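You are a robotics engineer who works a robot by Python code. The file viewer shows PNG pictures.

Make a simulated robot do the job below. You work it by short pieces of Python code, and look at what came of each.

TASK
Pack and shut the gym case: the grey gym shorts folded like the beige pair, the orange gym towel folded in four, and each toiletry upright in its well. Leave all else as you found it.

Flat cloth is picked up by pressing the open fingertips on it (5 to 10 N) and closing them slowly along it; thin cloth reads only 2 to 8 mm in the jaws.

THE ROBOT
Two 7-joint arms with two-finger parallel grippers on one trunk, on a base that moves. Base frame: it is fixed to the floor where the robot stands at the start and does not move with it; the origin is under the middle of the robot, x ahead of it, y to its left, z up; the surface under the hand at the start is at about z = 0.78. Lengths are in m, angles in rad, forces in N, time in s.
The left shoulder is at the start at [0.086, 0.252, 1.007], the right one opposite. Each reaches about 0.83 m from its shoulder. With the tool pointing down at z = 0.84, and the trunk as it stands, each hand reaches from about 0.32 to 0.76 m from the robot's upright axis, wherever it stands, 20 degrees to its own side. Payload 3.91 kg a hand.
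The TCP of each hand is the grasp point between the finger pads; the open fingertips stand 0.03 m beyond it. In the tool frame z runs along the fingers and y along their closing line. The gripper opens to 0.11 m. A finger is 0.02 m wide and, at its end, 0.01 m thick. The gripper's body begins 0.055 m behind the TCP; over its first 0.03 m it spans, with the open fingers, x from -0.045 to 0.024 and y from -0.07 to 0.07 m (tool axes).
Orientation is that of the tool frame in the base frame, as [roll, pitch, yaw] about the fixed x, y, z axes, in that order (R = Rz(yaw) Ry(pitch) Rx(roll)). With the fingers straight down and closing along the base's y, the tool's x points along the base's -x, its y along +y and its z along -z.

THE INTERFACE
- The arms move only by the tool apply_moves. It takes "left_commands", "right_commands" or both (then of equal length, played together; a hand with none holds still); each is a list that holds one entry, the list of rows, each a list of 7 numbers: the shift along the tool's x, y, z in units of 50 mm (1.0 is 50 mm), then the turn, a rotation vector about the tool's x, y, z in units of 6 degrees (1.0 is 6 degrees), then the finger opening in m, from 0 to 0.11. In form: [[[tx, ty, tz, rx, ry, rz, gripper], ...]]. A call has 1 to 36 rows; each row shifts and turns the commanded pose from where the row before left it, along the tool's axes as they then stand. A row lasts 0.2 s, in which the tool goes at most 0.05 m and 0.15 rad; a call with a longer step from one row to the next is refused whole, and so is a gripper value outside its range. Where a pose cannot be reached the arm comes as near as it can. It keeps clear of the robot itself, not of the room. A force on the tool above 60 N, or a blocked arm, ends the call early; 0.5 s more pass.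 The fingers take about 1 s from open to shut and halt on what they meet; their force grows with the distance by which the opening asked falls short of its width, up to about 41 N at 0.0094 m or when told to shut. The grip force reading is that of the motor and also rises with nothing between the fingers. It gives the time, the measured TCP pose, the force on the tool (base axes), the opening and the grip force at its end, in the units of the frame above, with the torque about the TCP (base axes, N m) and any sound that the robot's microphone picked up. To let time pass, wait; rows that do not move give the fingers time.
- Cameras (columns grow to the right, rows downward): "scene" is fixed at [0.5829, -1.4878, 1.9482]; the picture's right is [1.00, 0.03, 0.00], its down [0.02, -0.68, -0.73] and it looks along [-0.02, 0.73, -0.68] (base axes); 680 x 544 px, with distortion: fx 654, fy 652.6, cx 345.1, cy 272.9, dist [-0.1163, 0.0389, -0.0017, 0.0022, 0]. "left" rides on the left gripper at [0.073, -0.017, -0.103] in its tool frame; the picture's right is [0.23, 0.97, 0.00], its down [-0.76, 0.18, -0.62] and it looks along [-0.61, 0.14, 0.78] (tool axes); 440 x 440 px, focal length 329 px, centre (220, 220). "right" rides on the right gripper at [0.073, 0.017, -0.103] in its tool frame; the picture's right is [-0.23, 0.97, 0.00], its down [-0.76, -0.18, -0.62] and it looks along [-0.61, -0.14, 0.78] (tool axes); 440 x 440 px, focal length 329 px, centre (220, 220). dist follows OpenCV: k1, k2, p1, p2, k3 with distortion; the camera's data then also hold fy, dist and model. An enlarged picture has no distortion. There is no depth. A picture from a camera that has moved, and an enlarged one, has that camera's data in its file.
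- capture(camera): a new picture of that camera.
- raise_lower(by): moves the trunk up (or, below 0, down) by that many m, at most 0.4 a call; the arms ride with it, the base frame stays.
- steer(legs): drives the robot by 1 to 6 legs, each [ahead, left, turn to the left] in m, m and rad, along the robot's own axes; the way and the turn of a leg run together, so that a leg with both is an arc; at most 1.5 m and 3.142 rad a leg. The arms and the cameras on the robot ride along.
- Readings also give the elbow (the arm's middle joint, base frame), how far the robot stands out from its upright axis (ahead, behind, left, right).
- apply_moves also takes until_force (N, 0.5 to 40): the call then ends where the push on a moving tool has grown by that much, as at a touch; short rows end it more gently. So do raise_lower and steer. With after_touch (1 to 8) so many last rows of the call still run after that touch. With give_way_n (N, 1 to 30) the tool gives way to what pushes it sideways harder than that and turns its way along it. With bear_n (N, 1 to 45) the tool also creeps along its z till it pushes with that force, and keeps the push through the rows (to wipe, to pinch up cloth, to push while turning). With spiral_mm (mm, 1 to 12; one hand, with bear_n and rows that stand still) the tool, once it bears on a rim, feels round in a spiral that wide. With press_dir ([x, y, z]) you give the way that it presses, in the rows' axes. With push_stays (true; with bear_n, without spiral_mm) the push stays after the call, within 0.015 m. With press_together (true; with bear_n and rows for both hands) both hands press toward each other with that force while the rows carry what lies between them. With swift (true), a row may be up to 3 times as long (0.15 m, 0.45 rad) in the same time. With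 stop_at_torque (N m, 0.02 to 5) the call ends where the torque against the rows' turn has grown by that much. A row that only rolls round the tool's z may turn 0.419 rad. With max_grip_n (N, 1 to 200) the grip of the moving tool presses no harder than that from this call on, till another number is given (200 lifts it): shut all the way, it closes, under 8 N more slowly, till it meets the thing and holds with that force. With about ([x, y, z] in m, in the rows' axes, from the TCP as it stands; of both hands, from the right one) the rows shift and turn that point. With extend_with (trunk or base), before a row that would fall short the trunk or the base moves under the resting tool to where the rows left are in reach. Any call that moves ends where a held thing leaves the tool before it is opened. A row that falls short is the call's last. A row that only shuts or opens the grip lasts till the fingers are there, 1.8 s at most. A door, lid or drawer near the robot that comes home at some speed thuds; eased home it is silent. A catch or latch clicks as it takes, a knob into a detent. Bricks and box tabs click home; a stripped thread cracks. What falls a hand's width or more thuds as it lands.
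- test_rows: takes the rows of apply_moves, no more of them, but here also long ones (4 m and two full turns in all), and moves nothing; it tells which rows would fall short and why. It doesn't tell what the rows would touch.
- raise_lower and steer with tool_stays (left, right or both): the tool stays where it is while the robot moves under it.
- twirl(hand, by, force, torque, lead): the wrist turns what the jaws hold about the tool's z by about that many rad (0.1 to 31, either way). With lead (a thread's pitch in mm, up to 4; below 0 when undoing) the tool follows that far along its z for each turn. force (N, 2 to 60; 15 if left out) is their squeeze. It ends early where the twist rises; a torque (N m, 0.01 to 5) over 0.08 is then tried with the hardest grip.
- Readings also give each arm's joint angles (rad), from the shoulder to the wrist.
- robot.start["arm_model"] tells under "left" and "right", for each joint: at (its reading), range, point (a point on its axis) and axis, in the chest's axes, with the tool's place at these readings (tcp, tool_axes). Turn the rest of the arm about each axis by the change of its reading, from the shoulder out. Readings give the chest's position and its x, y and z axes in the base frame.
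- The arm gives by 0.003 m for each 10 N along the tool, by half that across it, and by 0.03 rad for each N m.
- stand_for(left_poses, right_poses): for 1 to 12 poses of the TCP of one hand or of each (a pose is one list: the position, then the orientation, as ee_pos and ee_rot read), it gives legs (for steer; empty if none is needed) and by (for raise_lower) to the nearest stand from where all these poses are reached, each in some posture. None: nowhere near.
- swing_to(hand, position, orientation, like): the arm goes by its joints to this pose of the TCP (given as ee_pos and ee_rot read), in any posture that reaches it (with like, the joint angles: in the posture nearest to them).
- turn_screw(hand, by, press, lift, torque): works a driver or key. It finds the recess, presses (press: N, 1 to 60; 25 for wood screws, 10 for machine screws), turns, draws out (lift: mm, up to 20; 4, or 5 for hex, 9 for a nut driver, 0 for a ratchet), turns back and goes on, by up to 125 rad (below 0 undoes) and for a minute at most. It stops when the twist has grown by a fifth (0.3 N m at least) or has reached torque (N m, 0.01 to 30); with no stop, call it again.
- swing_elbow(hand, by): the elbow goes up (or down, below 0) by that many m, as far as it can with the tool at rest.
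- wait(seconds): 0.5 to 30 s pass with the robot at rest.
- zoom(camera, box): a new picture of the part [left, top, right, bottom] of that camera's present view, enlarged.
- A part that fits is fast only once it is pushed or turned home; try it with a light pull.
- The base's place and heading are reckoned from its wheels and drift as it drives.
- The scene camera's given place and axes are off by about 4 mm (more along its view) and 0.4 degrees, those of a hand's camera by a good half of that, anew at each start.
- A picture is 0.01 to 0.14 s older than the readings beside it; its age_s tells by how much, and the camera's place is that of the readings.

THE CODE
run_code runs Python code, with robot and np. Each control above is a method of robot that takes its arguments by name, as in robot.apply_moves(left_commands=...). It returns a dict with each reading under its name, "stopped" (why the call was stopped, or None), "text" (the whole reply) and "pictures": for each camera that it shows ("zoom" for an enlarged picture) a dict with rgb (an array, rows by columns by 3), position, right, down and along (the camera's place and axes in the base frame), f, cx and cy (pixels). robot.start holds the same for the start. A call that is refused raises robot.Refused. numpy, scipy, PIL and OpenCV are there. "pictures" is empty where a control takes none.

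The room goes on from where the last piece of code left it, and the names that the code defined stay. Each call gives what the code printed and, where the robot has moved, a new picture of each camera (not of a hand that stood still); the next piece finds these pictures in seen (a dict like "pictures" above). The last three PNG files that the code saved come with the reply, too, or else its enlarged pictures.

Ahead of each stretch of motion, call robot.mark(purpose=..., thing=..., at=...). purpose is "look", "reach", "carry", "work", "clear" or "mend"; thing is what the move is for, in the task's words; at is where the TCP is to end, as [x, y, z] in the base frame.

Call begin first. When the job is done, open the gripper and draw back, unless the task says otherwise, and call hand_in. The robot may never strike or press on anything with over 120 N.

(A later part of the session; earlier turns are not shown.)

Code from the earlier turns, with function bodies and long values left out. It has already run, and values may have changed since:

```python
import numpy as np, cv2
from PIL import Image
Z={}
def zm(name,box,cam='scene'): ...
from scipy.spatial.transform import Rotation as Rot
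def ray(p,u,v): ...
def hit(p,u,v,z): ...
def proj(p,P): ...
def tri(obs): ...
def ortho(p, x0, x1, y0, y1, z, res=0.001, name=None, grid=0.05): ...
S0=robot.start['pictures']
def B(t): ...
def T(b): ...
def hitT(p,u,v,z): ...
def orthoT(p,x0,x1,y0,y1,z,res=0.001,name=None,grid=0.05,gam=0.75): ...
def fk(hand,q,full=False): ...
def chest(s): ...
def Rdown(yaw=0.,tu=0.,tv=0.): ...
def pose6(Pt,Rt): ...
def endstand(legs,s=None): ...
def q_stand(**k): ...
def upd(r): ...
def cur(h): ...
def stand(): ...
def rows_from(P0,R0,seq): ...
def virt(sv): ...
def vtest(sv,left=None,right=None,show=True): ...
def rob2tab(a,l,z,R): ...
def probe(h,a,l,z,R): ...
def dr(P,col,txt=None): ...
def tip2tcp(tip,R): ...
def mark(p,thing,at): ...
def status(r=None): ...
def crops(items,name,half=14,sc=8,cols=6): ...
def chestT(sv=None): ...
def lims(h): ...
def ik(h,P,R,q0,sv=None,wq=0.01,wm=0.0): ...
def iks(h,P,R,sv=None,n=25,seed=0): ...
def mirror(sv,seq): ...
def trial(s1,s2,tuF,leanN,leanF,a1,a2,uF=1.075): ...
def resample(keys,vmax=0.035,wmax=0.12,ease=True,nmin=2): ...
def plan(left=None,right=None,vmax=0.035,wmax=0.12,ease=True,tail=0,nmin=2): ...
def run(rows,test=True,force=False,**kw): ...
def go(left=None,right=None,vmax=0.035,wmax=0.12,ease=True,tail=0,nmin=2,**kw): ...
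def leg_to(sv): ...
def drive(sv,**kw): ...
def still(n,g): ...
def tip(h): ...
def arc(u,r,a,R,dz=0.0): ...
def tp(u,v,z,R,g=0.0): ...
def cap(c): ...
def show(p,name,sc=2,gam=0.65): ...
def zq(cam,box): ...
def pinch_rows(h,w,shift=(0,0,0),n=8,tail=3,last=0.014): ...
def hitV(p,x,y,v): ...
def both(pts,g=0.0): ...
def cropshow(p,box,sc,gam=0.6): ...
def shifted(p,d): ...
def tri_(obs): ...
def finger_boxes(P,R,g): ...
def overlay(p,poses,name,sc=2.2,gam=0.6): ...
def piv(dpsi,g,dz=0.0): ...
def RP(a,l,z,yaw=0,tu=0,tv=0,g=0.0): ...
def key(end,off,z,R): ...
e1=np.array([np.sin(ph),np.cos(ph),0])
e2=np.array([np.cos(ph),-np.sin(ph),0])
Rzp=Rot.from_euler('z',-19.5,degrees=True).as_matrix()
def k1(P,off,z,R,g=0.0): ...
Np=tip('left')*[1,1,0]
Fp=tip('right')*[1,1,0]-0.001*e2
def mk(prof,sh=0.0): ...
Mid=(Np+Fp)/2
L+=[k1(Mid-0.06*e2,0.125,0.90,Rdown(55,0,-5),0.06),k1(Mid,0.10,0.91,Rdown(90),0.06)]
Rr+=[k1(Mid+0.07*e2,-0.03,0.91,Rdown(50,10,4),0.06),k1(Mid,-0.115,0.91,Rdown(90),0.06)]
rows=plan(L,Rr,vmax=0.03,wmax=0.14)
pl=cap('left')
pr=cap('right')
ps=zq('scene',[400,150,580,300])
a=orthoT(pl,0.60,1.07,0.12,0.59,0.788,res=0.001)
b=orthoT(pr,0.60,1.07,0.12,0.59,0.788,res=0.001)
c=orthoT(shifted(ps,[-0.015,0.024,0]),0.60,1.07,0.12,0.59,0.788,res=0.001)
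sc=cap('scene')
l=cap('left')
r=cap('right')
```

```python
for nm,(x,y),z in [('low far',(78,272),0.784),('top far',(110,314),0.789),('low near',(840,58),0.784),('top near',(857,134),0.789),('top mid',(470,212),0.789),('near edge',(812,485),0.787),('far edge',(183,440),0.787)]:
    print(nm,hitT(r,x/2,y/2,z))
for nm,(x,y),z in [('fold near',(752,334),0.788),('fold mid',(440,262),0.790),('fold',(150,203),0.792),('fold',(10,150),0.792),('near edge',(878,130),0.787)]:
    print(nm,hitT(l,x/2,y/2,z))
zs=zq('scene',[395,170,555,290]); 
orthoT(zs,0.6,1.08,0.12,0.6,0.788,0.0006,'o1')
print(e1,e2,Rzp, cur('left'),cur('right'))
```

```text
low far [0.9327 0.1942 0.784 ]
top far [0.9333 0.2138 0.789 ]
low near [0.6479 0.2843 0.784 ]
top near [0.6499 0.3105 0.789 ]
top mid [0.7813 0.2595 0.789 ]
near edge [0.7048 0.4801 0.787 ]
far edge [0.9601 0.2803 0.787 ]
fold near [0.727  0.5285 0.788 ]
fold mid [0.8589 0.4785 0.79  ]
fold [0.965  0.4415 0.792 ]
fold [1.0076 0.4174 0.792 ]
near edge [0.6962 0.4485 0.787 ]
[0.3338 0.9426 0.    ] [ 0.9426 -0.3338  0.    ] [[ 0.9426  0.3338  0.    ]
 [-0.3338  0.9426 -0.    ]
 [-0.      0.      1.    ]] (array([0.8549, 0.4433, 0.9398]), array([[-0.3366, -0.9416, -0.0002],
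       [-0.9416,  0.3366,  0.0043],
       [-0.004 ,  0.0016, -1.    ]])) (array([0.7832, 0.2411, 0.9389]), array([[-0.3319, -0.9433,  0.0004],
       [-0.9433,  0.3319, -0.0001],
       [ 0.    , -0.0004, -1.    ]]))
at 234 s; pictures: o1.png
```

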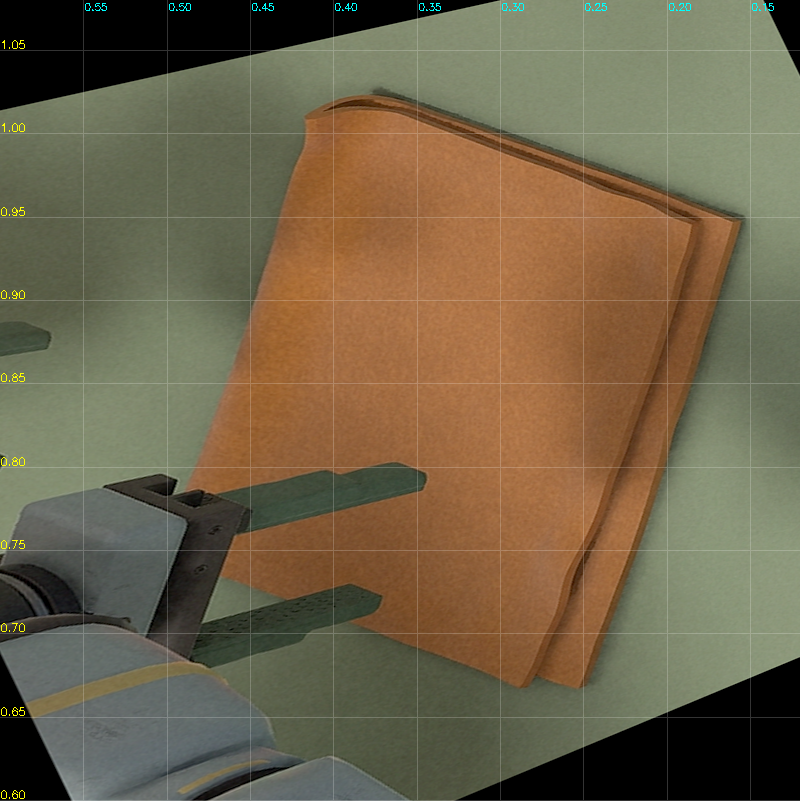

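```python
Rt=Rzp@Rdown(90)
PL=0.715*e1+0.669*e2; PR=0.527*e1+0.669*e2
print(PL,PR)
mark('reach','orange gym towel',[PL[0],PL[1],0.82])
rows=plan(left=[tp(PL[0],PL[1],0.83,Rt,0.06),tp(PL[0],PL[1],0.795,Rt,0.06)],right=[tp(PR[0],PR[1],0.83,Rt,0.06),tp(PR[0],PR[1],0.795,Rt,0.06)],vmax=0.03)
print(robot.test_rows(left_commands=[rows['left']],right_commands=[rows['right']])['text'])
r_=run(rows); status(r_)
print(tip('left'),tip('right'))
l=cap('left'); r=cap('right'); show(l,'b',2); show(r,'c',2)
```

```text
[0.8693 0.4507 0.    ] [0.8065 0.2735 0.    ]
every row is in reach
stopped: None
left P [0.8693 0.45   0.8255] z [-0.0016 -0.0026 -1.    ] y [-0.942   0.3357  0.0006] open 0.0603 gf 0.1 F [-0.2641  0.1014  0.1   ] elb [0.6925 0.699  1.066 ] q [2.026, 0.363, -1.696, 1.4, -1.611, 1.408, -0.862]
right P [0.8064 0.2743 0.8249] z [ 0.0006  0.003  -1.    ] y [-0.9426  0.3338  0.0004] open 0.0596 gf 0.1 F [-0.0507 -0.132   0.1   ] elb [ 0.6811 -0.0054  1.052 ] q [1.976, 0.426, -1.642, 1.669, 1.447, -1.459, 0.016]
stand [ 0.2977  0.3593 -0.3507] t 235.6 trunk [-0.359, 0.155]
[0.8693 0.4499 0.7955] [0.8064 0.2744 0.7949]
at 236 s; pictures: scene, right, left, b.png, c.png
```

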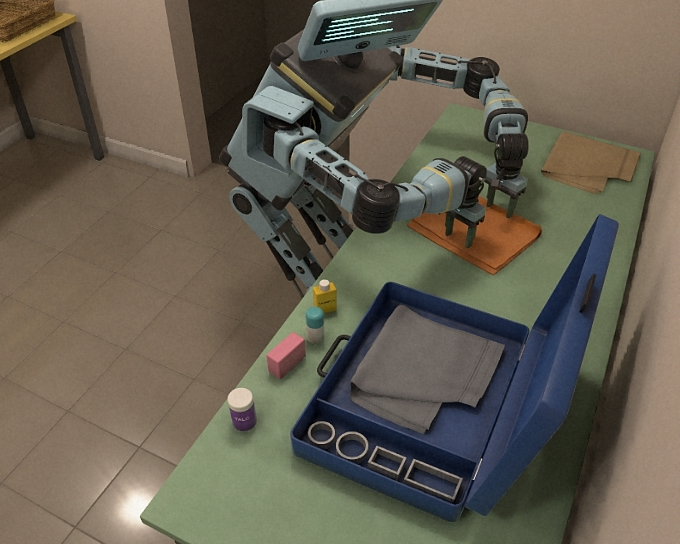

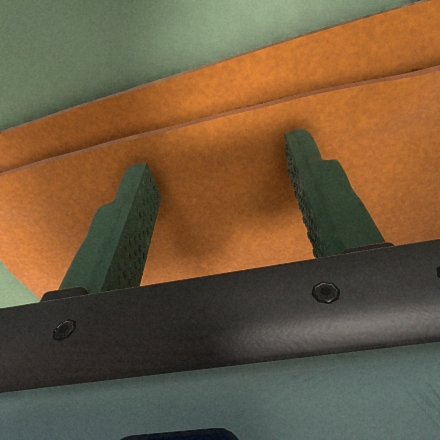

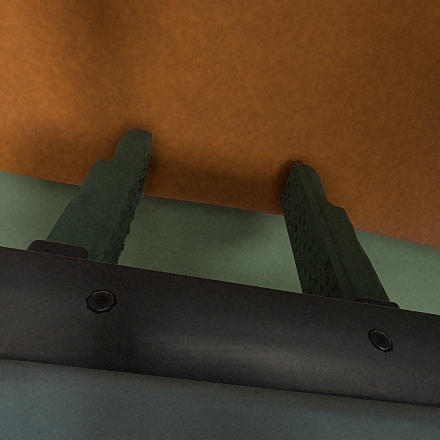

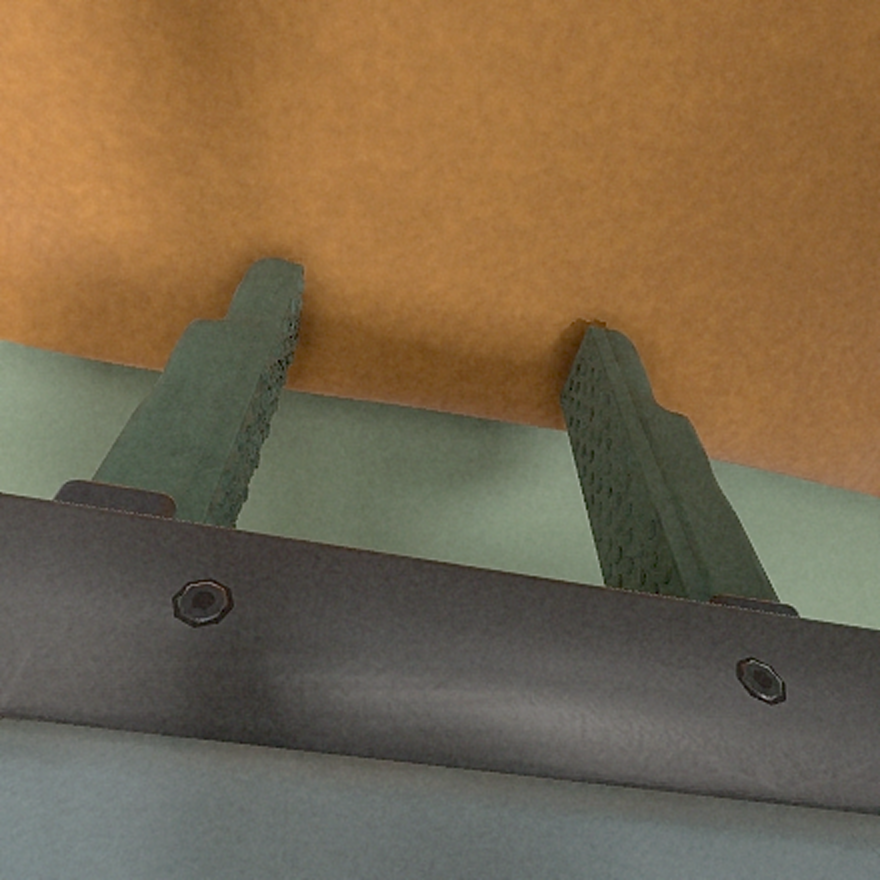

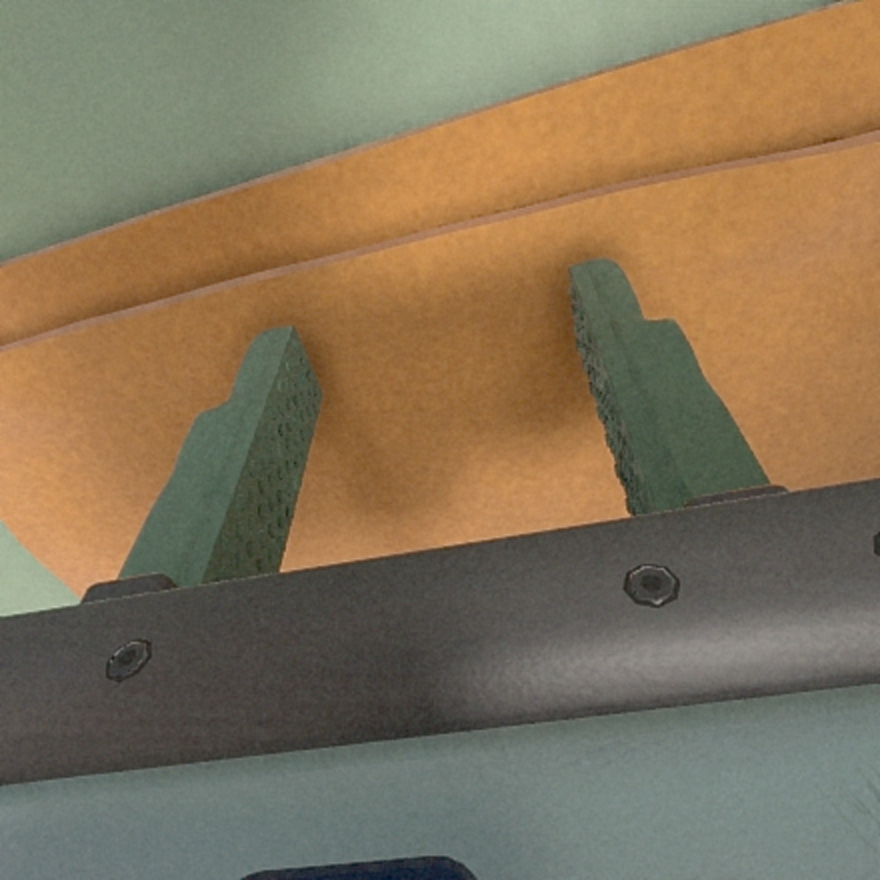

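```python
r_=upd(robot.apply_moves(left_commands=[still(3,0.06)],right_commands=[still(3,0.06)],bear_n=8)); status(r_)
print(tip('left'),tip('right'))
r_=run({'left':pinch_rows('left',0.06),'right':pinch_rows('right',0.06)},bear_n=8); status(r_)
print(tip('left'),tip('right'))
l=cap('left'); r=cap('right'); show(l,'b',2); show(r,'c',2); zs=zq('scene',[395,160,555,290]); show(zs,'a',1.5)
```

```text
stopped: None
left P [0.8691 0.4501 0.8177] z [ 0.0008 -0.0024 -1.    ] y [-0.9426  0.3338 -0.0016] open 0.0603 gf 0.1 F [-0.1934  0.6802  5.1   ] elb [0.6928 0.6982 1.0611] q [2.012, 0.36, -1.702, 1.391, -1.621, 1.396, -0.864]
right P [0.806  0.274  0.8169] z [ 0.0028  0.0032 -1.    ] y [-0.942   0.3357 -0.0016] open 0.0596 gf 0.0 F [ 0.7822 -0.5275  3.4   ] elb [ 0.6797 -0.0048  1.0479] q [1.962, 0.424, -1.648, 1.662, 1.433, -1.447, 0.014]
stand [ 0.2977  0.3593 -0.3507] t 236.5 trunk [-0.359, 0.155]
[0.8691 0.45   0.7877] [0.8061 0.2741 0.7869]
stopped: None
left P [0.8688 0.4497 0.8169] z [-0.0038 -0.0093 -0.9999] y [-0.9413  0.3376  0.0004] open 0.0115 gf 25.3 F [-1.401  -0.2954  7.5   ] elb [0.6929 0.6984 1.06  ] q [2.007, 0.36, -1.696, 1.388, -1.618, 1.395, -0.873]
right P [0.8062 0.2747 0.8158] z [ 0.0027  0.0065 -1.    ] y [-0.942   0.3357 -0.0004] open 0.0122 gf 23.1 F [-1.1069  0.2734  7.8   ] elb [ 0.6802 -0.0057  1.046 ] q [1.957, 0.426, -1.644, 1.66, 1.429, -1.443, 0.012]
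stand [ 0.2977  0.3593 -0.3507] t 239.4 trunk [-0.359, 0.155]
[0.8687 0.4494 0.7869] [0.8063 0.2748 0.7858]
at 239 s; pictures: scene, right, left, b.png, c.png, a.png
```

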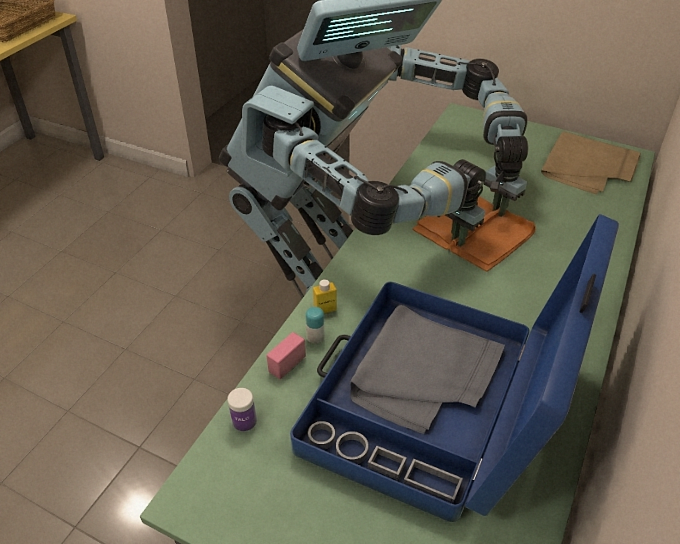

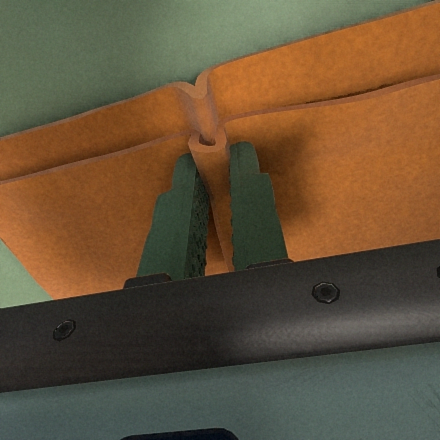

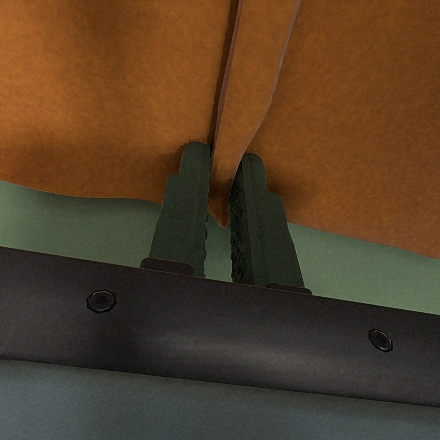

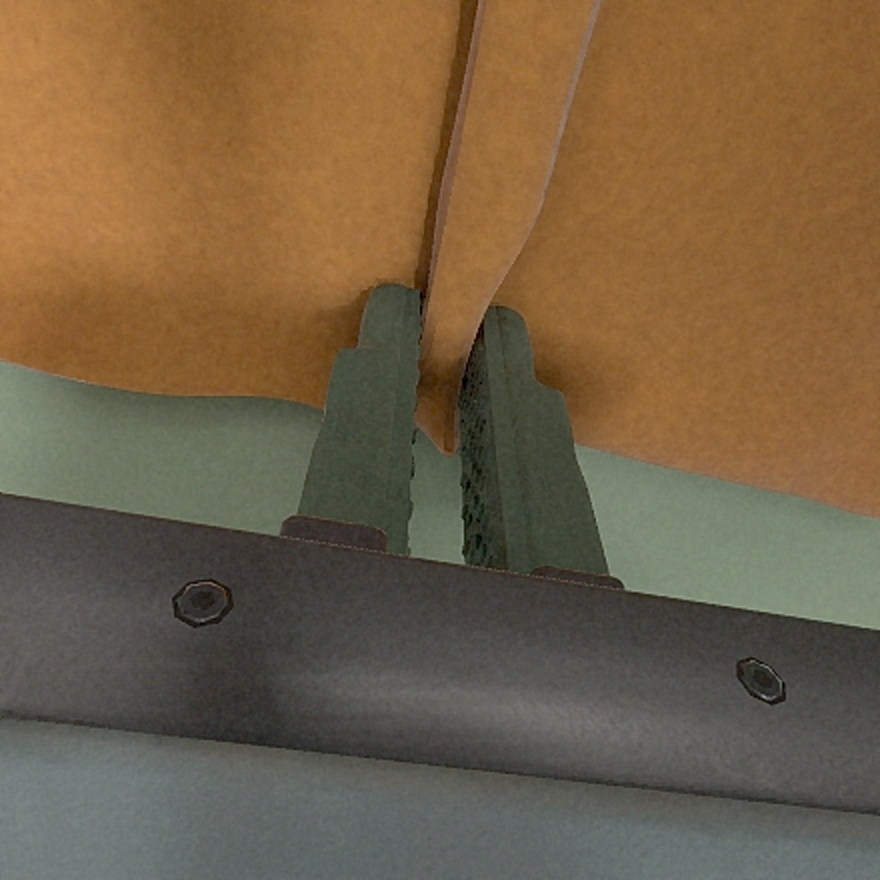

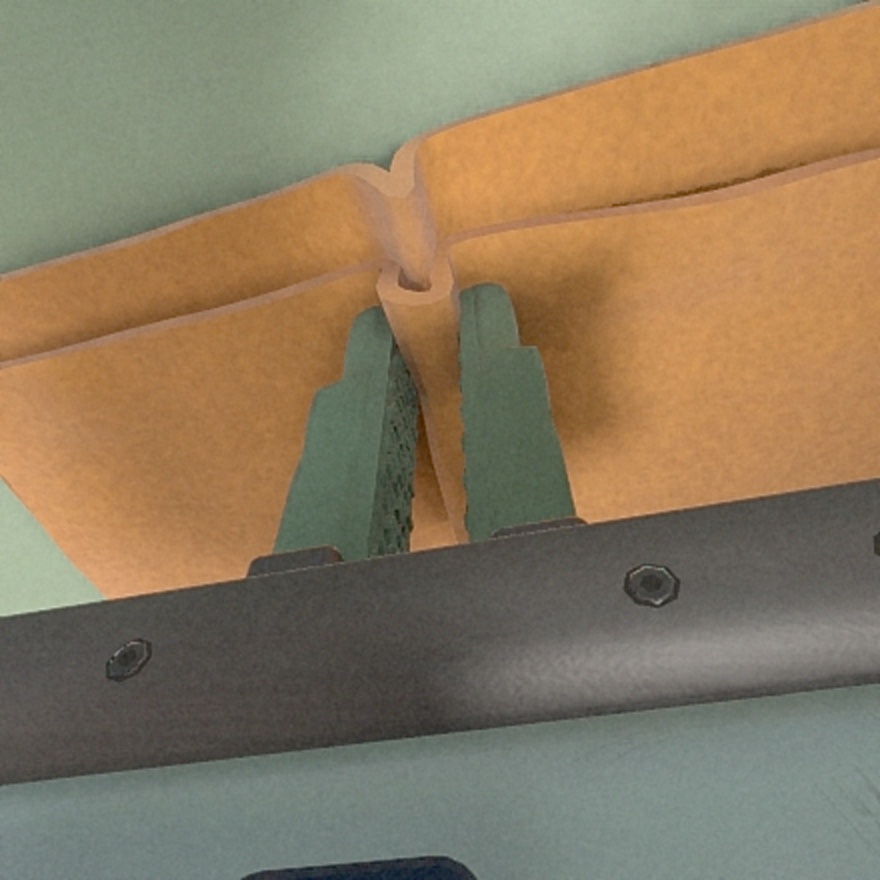

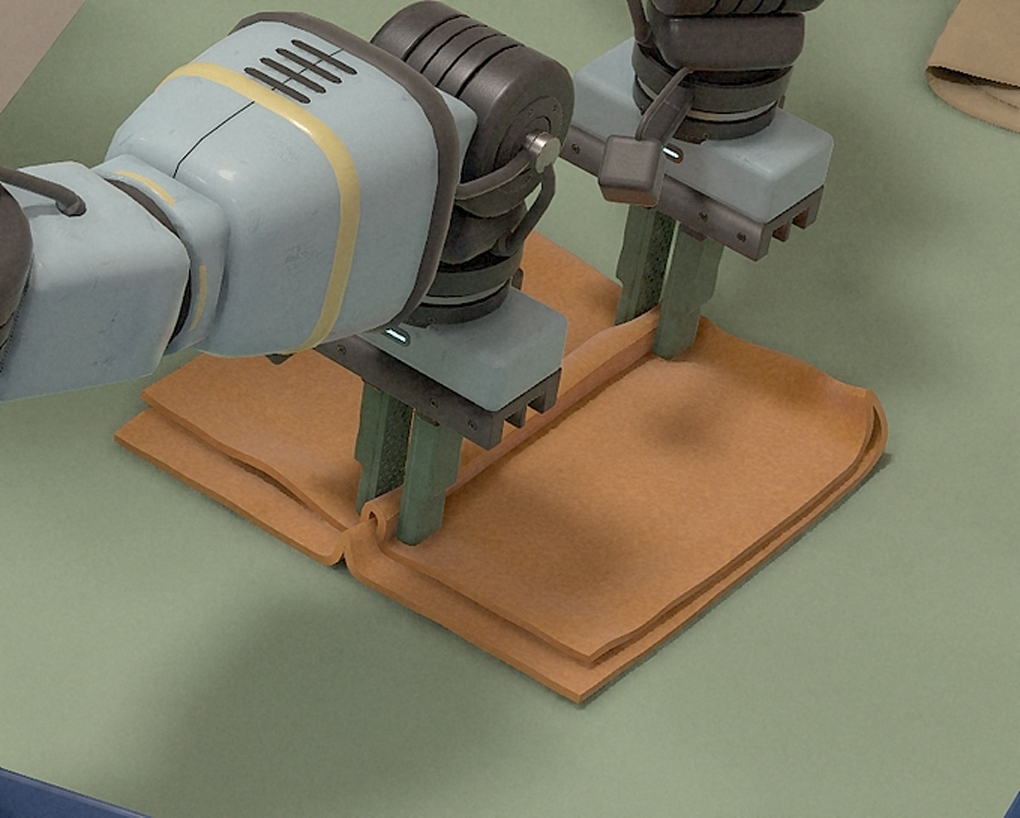

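```python
pl,pr=tip('left'),tip('right'); mid=(pl+pr)/2; d=np.linalg.norm((pl-pr)[:2])/2; print(mid,d)
def tk(u,v,z,ang,tu=0,g=0.0,dd=None):
    dd=dd or d
    Rz=Rot.from_euler('z',-ang,degrees=True).as_matrix(); e=Rz@np.array([0,1,0.]); R=Rz@Rdown(90,tu)
    return tp(u+dd*e[0],v+dd*e[1],z,R,g),tp(u-dd*e[0],v-dd*e[1],z,R,g)
ks=[tk(mid[0],mid[1],0.86,19.5),tk(mid[0],mid[1],0.93,18),tk(0.85,0.36,0.99,8),tk(0.86,0.359,1.02,0)]
# later poses
ks2=[tk(0.975,-0.19,0.98,0),tk(0.975,-0.19,0.925,0,5),tk(0.85,-0.19,0.82,0,25)]
vtest((0.354,-0.19,0),[k[0] for k in ks2],[k[1] for k in ks2])
mark('work','orange gym towel',[0.86,0.359+d,1.05])
r_=go([k[0] for k in ks],[k[1] for k in ks],vmax=0.025,wmax=0.08); status(r_)
l=cap('left'); r=cap('right'); show(l,'b',1.5); show(r,'c',1.5); zs=zq('scene',[395,120,555,290]); show(zs,'a',1.5)
```

```text
[0.8375 0.3621 0.7864] 0.09268304369491341
(0.354, -0.19, 0) every row is in reach
stopped: None
left P [0.8596 0.4502 1.0455] z [-0.0016  0.003  -1.    ] y [-1.     -0.0047  0.0016] open 0.0107 gf 22.6 F [ 0.3047 -0.1927 -0.6   ] elb [0.6839 0.6963 1.1751] q [2.339, 0.354, -1.517, 1.374, -1.372, 1.754, -0.517]
right P [0.8609 0.2669 1.0453] z [-0.0056 -0.007  -1.    ] y [-1.     -0.0016  0.0056] open 0.0118 gf 22.0 F [ 0.1827  0.0813 -0.8   ] elb [0.686  0.0251 1.159 ] q [2.279, 0.326, -1.424, 1.349, 1.7, -1.817, -0.529]
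stand [ 0.2977  0.3593 -0.3507] t 242.3 trunk [-0.359, 0.155]
at 245 s; pictures: scene, right, left, b.png, c.png, a.png
```

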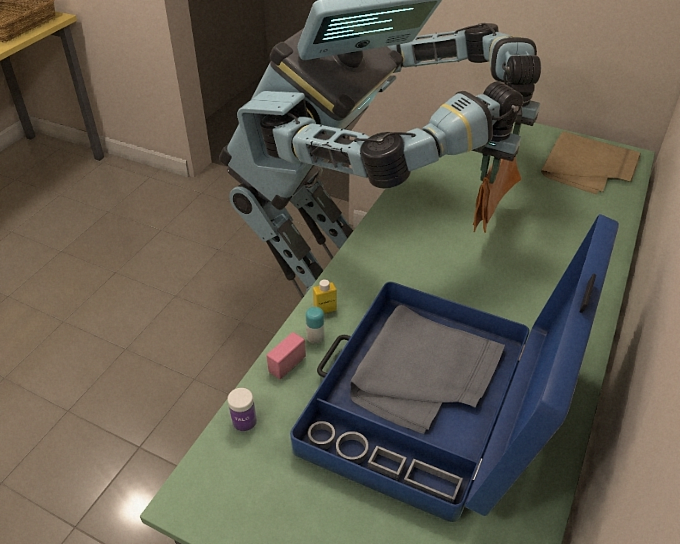

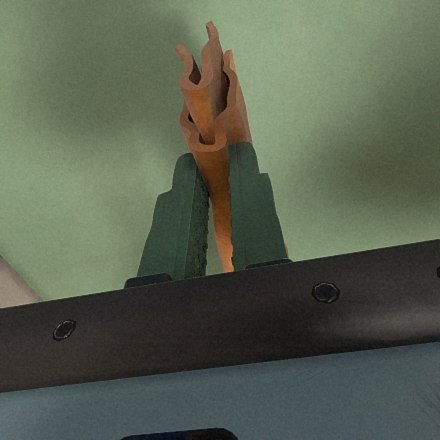

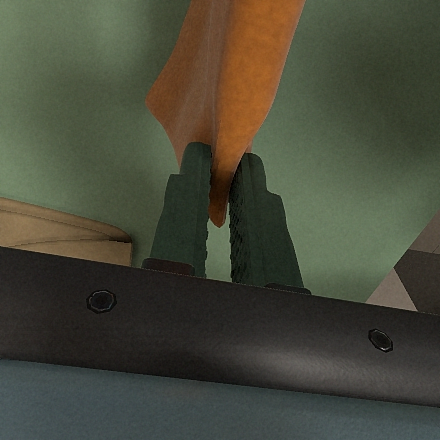

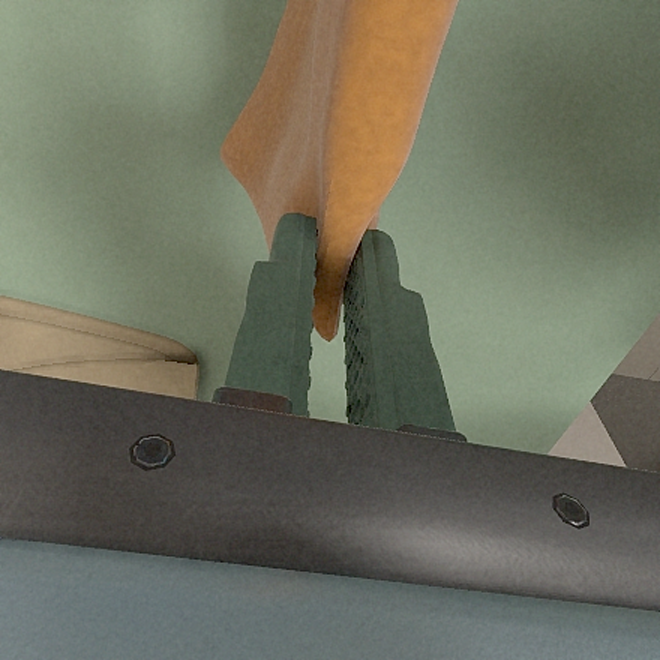

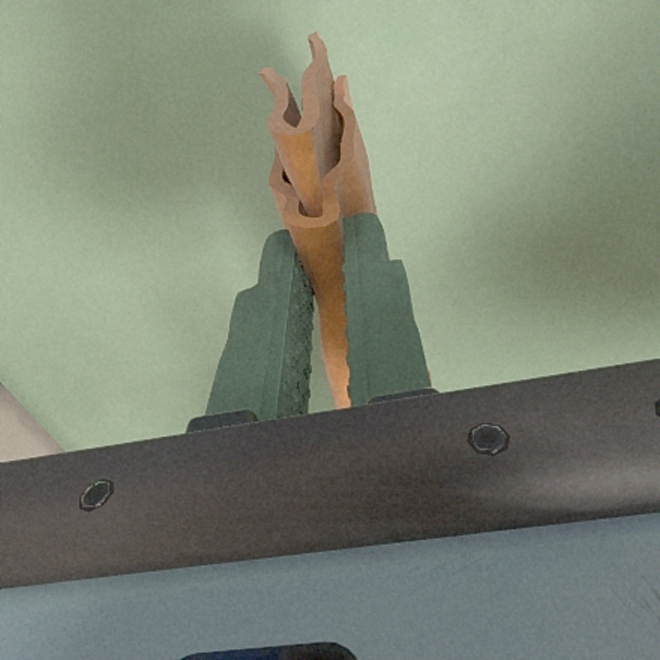

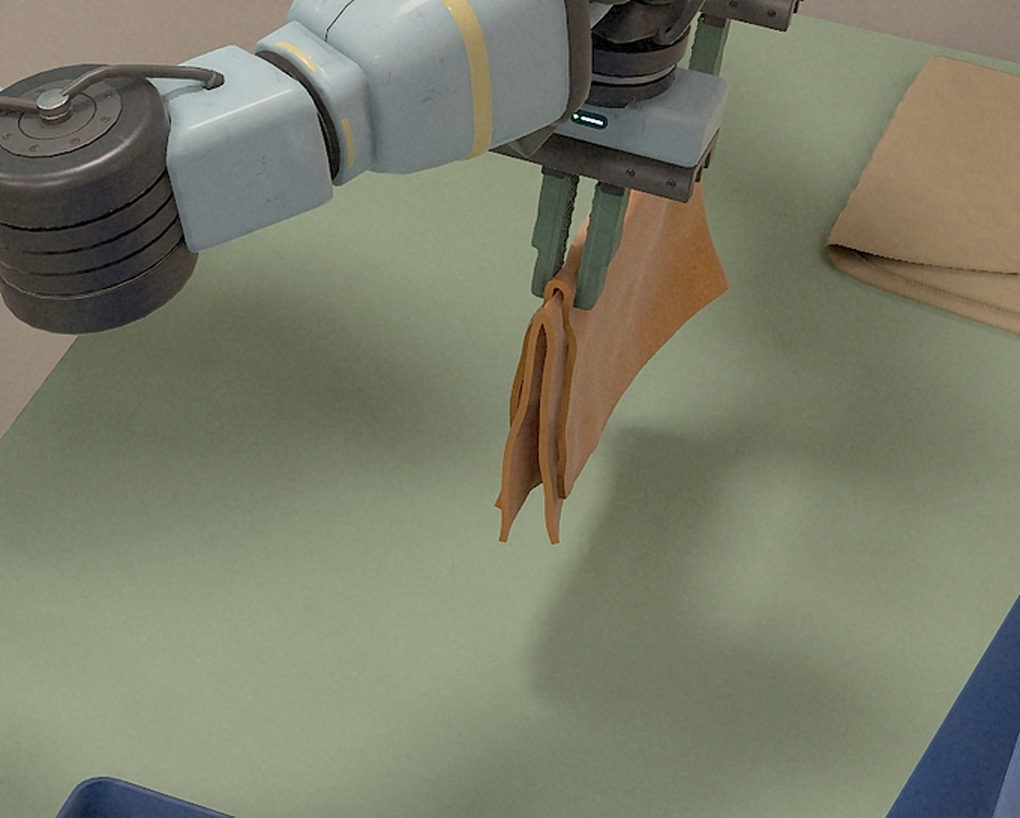

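```python
mark('carry','orange gym towel',[0.916,-0.10,1.05])
r_=drive((0.354,-0.19,0)); status(r_)
l=cap('left'); r=cap('right'); show(l,'b',2); show(r,'c',2); zs=zq('scene',[290,220,560,490]); show(zs,'a',1.5)
print(tip('left'),tip('right'))
```

```text
steer None [ 0.3479 -0.1938 -0.6372]
stopped: None
left P [ 0.9111 -0.1017  1.0454] z [-0.0016  0.003  -1.    ] y [-1.     -0.0017  0.0016] open 0.0107 gf 22.9 F [-0.1114 -0.4874 -0.6   ] elb [0.7361 0.1436 1.1749] q [2.339, 0.356, -1.517, 1.374, -1.372, 1.754, -0.518]
right P [ 0.9117 -0.2858  1.0453] z [-0.0056 -0.007  -1.    ] y [-1.      0.0014  0.0056] open 0.0118 gf 22.6 F [ 0.02    0.4468 -0.4   ] elb [ 0.7361 -0.5272  1.159 ] q [2.279, 0.326, -1.424, 1.349, 1.7, -1.815, -0.527]
stand [ 0.3479 -0.1938 -0.6372] t 250.3 trunk [-0.36, 0.154]
[ 0.9111 -0.1016  1.0154] [ 0.9115 -0.286   1.0153]
at 252 s; pictures: scene, right, left, b.png, c.png, a.png
```

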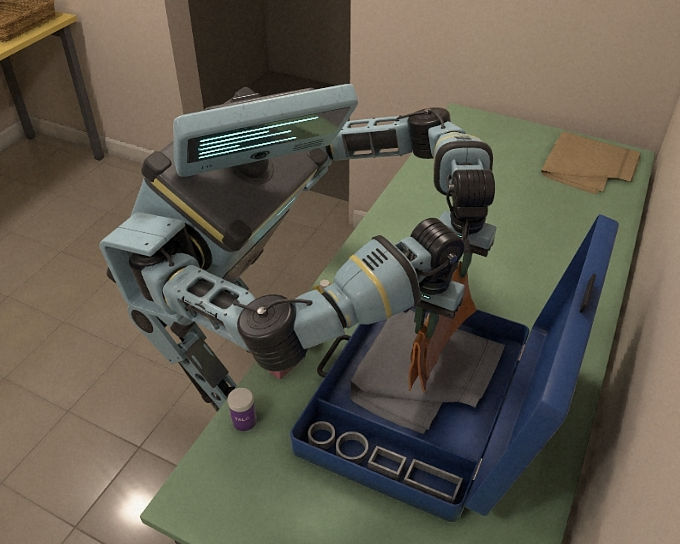

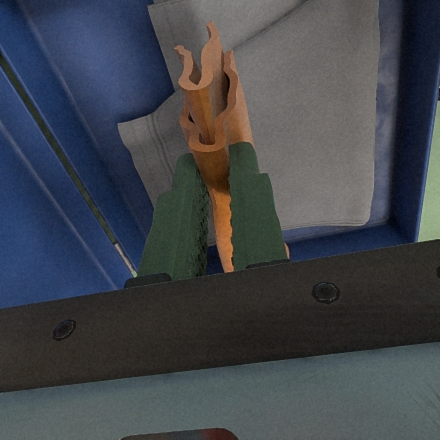

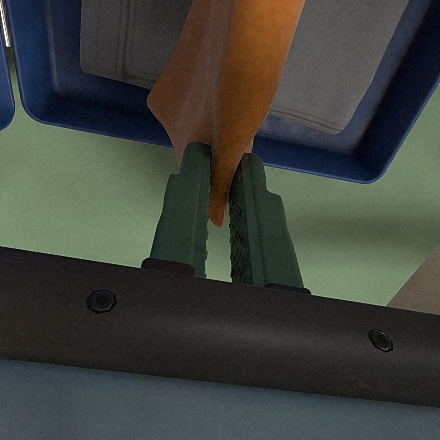

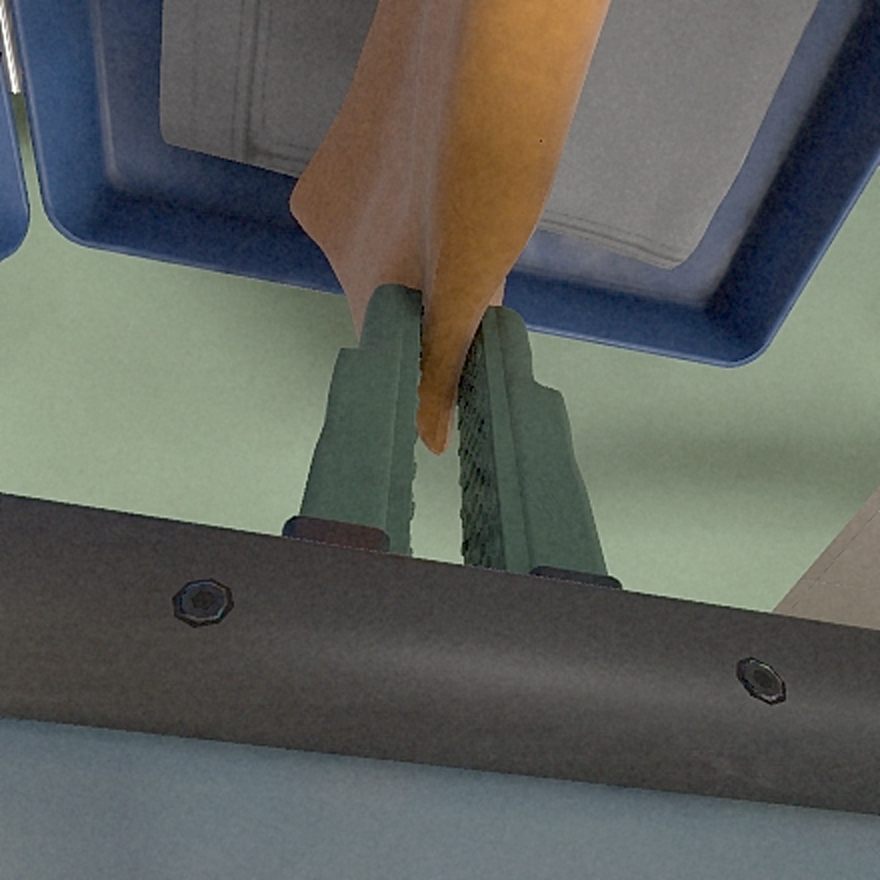

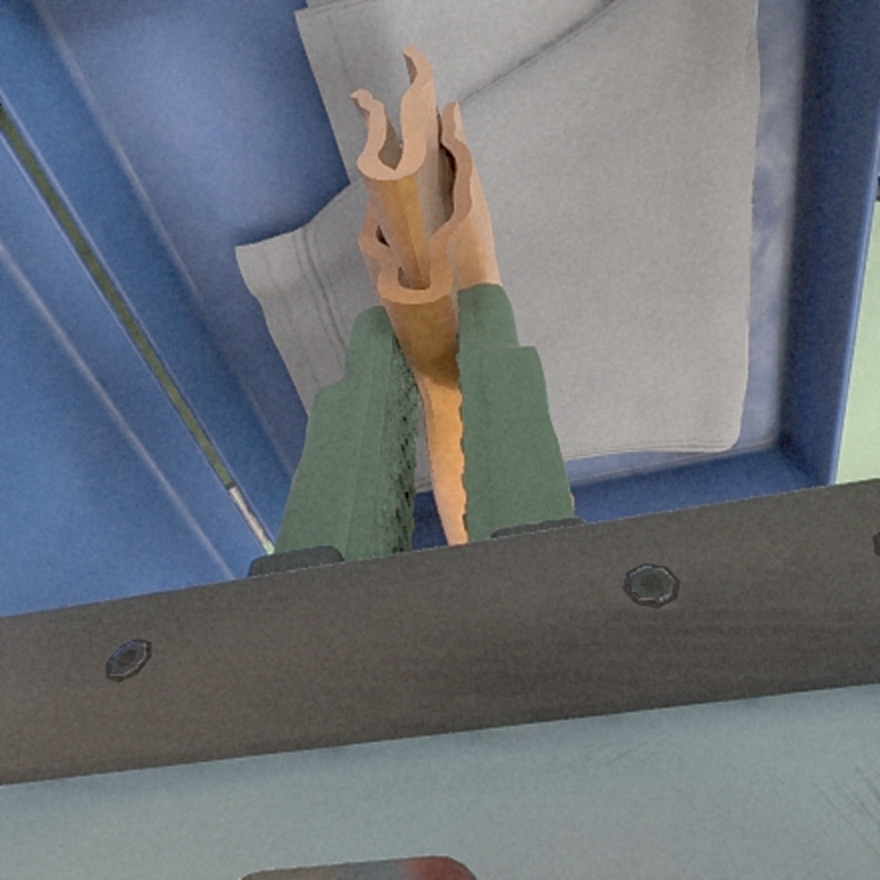

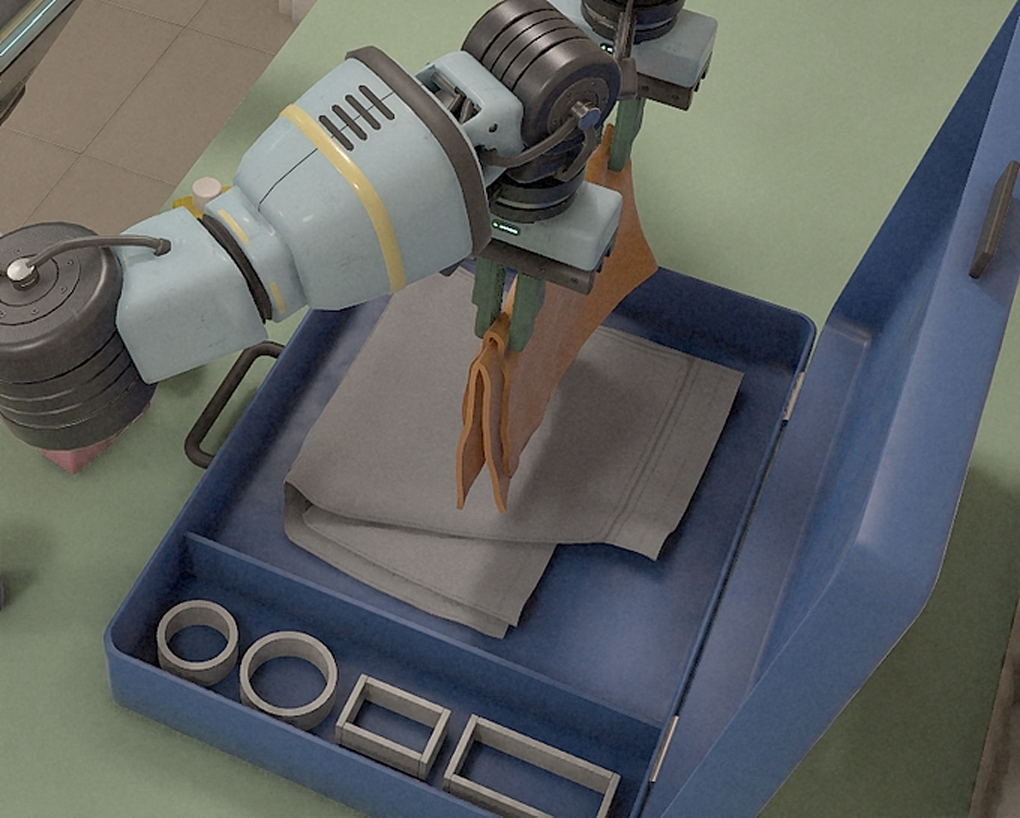

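```python
for nm,(x,y),z in [('rim near-left',(775,372),0.847),('rim left',(560,335),0.847),('rim left2',(200,268),0.847),('rim far',(28,120),0.847),('rim near',(860,200),0.847),('waist left',(163,142),0.79),('fold left',(682,265),0.795)]:
    print(nm,hitT(l,x/2,y/2,z))
for nm,(x,y),z in [('waist right',(236,247),0.79),('leg hem',(296,10),0.787),('fold left',(738,448),0.795),('fold',(755,100),0.80),('rim near',(836,470),0.847),('rim near',(870,250),0.847)]:
    print(nm,hitT(r,x/2,y/2,z))
print('waist right',tri_([(r,236,247,2),(zs,657,560,1.5)]))
print('end near low',tri_([(r,411,47,2),(zs,460,508,1.5)]))
print('end far low',tri_([(r,353,95,2),(zs,503,511,1.5)]))
print('curl corner',tri_([(l,291,205,2),(zs,657,267,1.5)]))
print('waist left',tri_([(l,163,142,2),(zs,743,374,1.5)]))
print(hitT(zs,657/1.5,560/1.5,0.79),hitT(zs,743/1.5,374/1.5,0.79))
```

```text
rim near-left [ 0.7075 -0.0269  0.847 ]
rim left [ 0.8286 -0.0221  0.847 ]
rim left2 [ 1.0109 -0.0177  0.847 ]
rim far [ 1.0818 -0.0691  0.847 ]
rim near [ 0.7196 -0.1189  0.847 ]
waist left [ 1.0453 -0.0535  0.79  ]
fold left [ 0.7592 -0.054   0.795 ]
waist right [ 1.0388 -0.2458  0.79  ]
leg hem [ 0.9658 -0.3435  0.787 ]
fold left [ 0.7596 -0.0332  0.795 ]
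fold [ 0.7621 -0.2586  0.8   ]
rim near [ 0.7208 -0.0493  0.847 ]
rim near [ 0.723 -0.192  0.847]
waist right (array([ 1.037 , -0.249 ,  0.7797]), array([0.0078, 0.0078]))
end near low (array([ 0.9083, -0.3272,  0.8546]), array([0.0058, 0.0058]))
end far low (array([ 0.9357, -0.3171,  0.8562]), array([0.0054, 0.0054]))
curl corner (array([ 0.9633, -0.0738,  0.8832]), array([0.0026, 0.0026]))
waist left (array([ 1.0442, -0.0535,  0.7806]), array([0.0048, 0.0048]))
[ 1.0337 -0.2645  0.79  ] [ 1.0416 -0.0665  0.79  ]
at 252 s; pictures: none, as the robot has not moved
```

```python
vv=-0.194
ks=[tk(0.965,vv,0.99,0,3),tk(0.992,vv,0.958,0,8),tk(0.975,vv,0.925,0,14),tk(0.94,vv,0.90,0,20),tk(0.903,vv,0.868,0,25),tk(0.872,vv,0.838,0,28),tk(0.852,vv,0.819,0,30)]
mark('carry','orange gym towel',list(ks[-1][0][0]))
rows=plan([k[0] for k in ks],[k[1] for k in ks],vmax=0.017,wmax=0.06); print(len(rows['left']))
r_=run(rows); status(r_)
l=cap('left'); r=cap('right'); show(l,'b',1.5); show(r,'c',1.5); zs=zq('scene',[310,260,530,480]); show(zs,'a',1.5)
print(tip('left'),tip('right'))
```

```text
20
stopped: None
left P [ 0.8377 -0.1021  0.8456] z [ 0.5    -0.0019 -0.866 ] y [-0.866  -0.0007 -0.5   ] open 0.0089 gf 27.9 F [ 0.2641 -0.1014  0.    ] elb [0.7259 0.1986 1.0809] q [2.07, 0.527, -1.826, 2.114, -2.262, 1.405, 0.148]
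right P [ 0.8373 -0.2869  0.845 ] z [ 0.5     0.0052 -0.866 ] y [-0.866  0.001 -0.5  ] open 0.0115 gf 21.8 F [-0.2947  0.4161  0.5   ] elb [ 0.7157 -0.5922  1.0541] q [1.972, 0.534, -1.721, 2.105, 0.843, -1.461, 0.073]
stand [ 0.3479 -0.194  -0.6372] t 256.7 trunk [-0.36, 0.154]
[ 0.8527 -0.1022  0.8196] [ 0.8523 -0.2867  0.819 ]
at 259 s; pictures: scene, right, left, b.png, c.png, a.png
```

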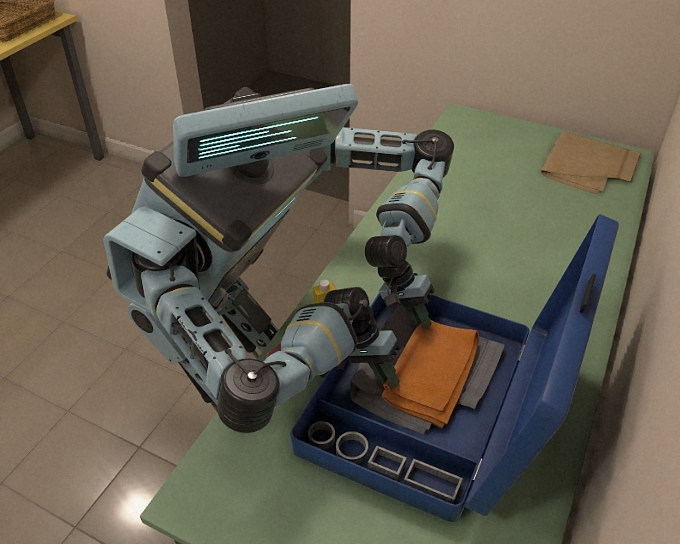

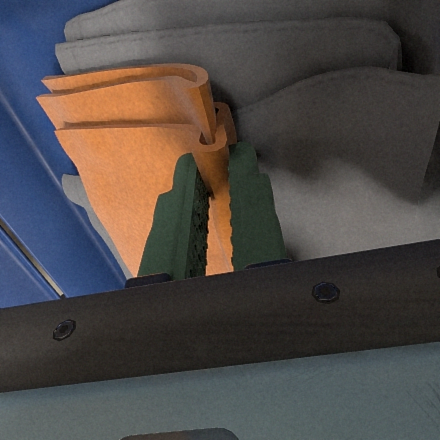

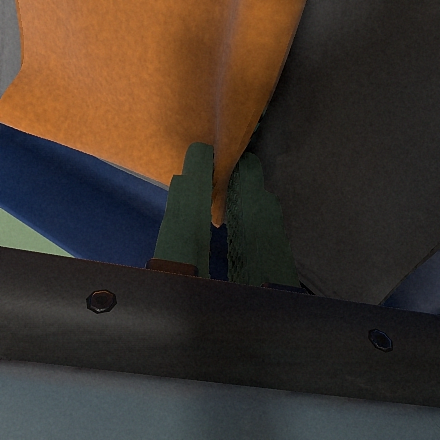

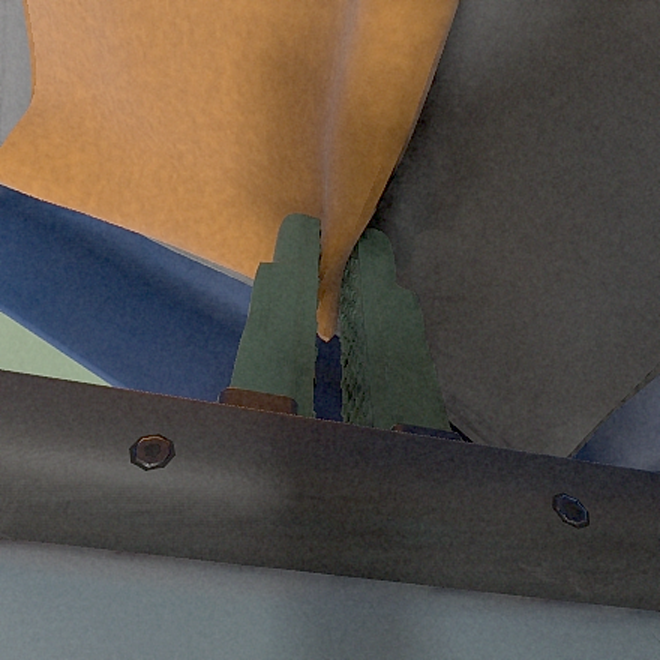

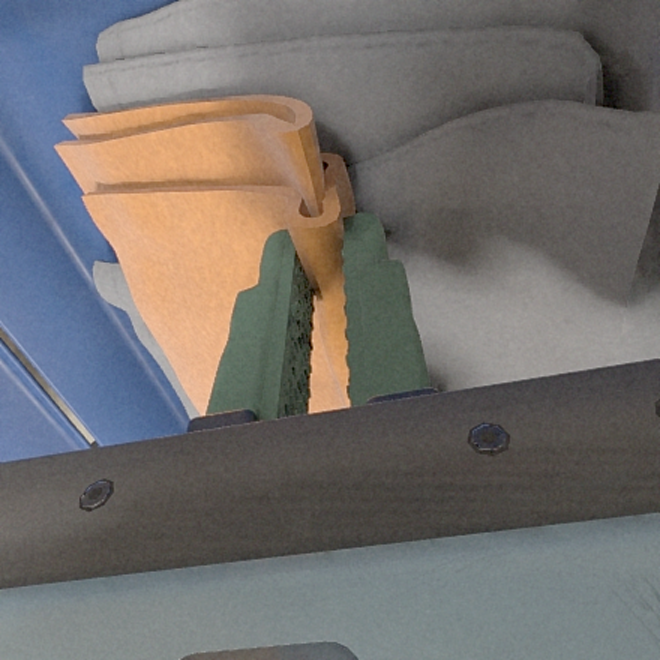

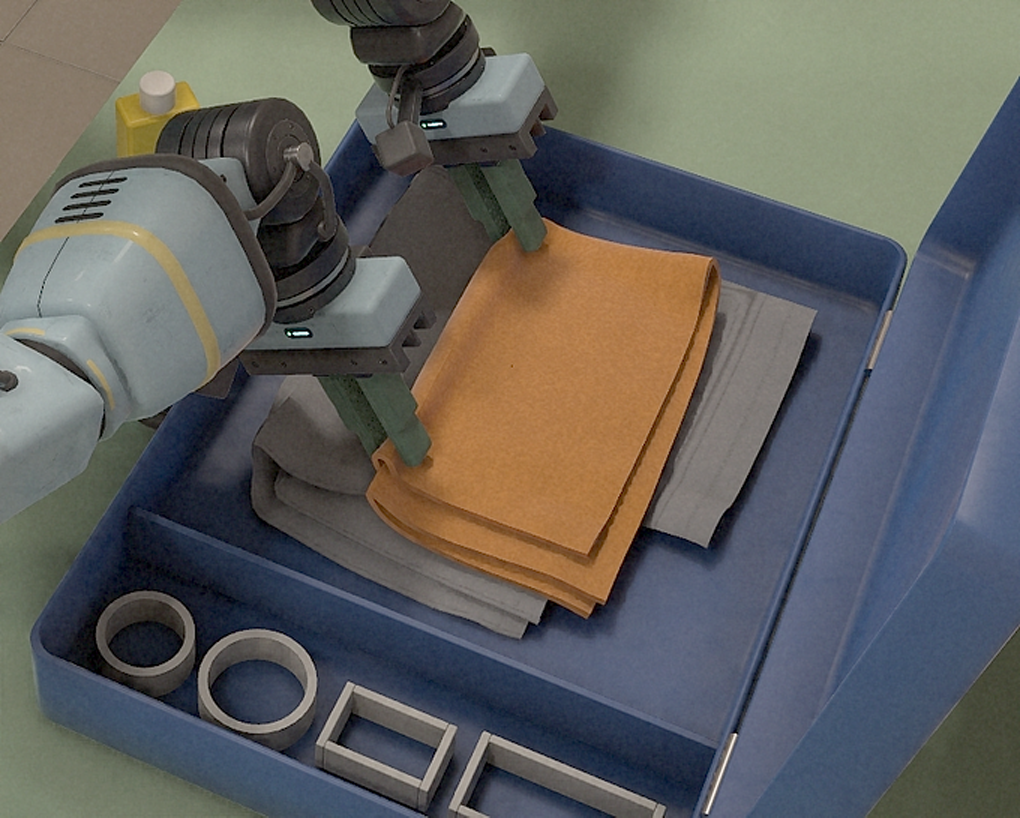

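```python
print({k:v['rgb'].shape for k,v in Z.items() if isinstance(v,dict) and 'rgb' in v})
show(Z['z_toil'],'a',1.5); show(Z['z_wells'],'b',1.5); show(S0['right'] if 'right' in S0 else S0['pictures']['right'],'c',2)
```

```text
{'z_beige': (545, 680, 3), 'z_towel': (545, 680, 3), 'z_shorts': (545, 680, 3), 'z_case': (545, 680, 3), 'z_wells': (545, 680, 3), 'z_toil': (545, 680, 3), 'z_robot': (545, 680, 3), 'z_b2': (545, 680, 3), 'z_lid': (545, 680, 3), 'z_trunk': (545, 680, 3), 'l1': (440, 440, 3), 'r1': (440, 440, 3), 'a': (440, 440, 3), 'b': (440, 440, 3)}
at 259 s; pictures: a.png, b.png, c.png
```

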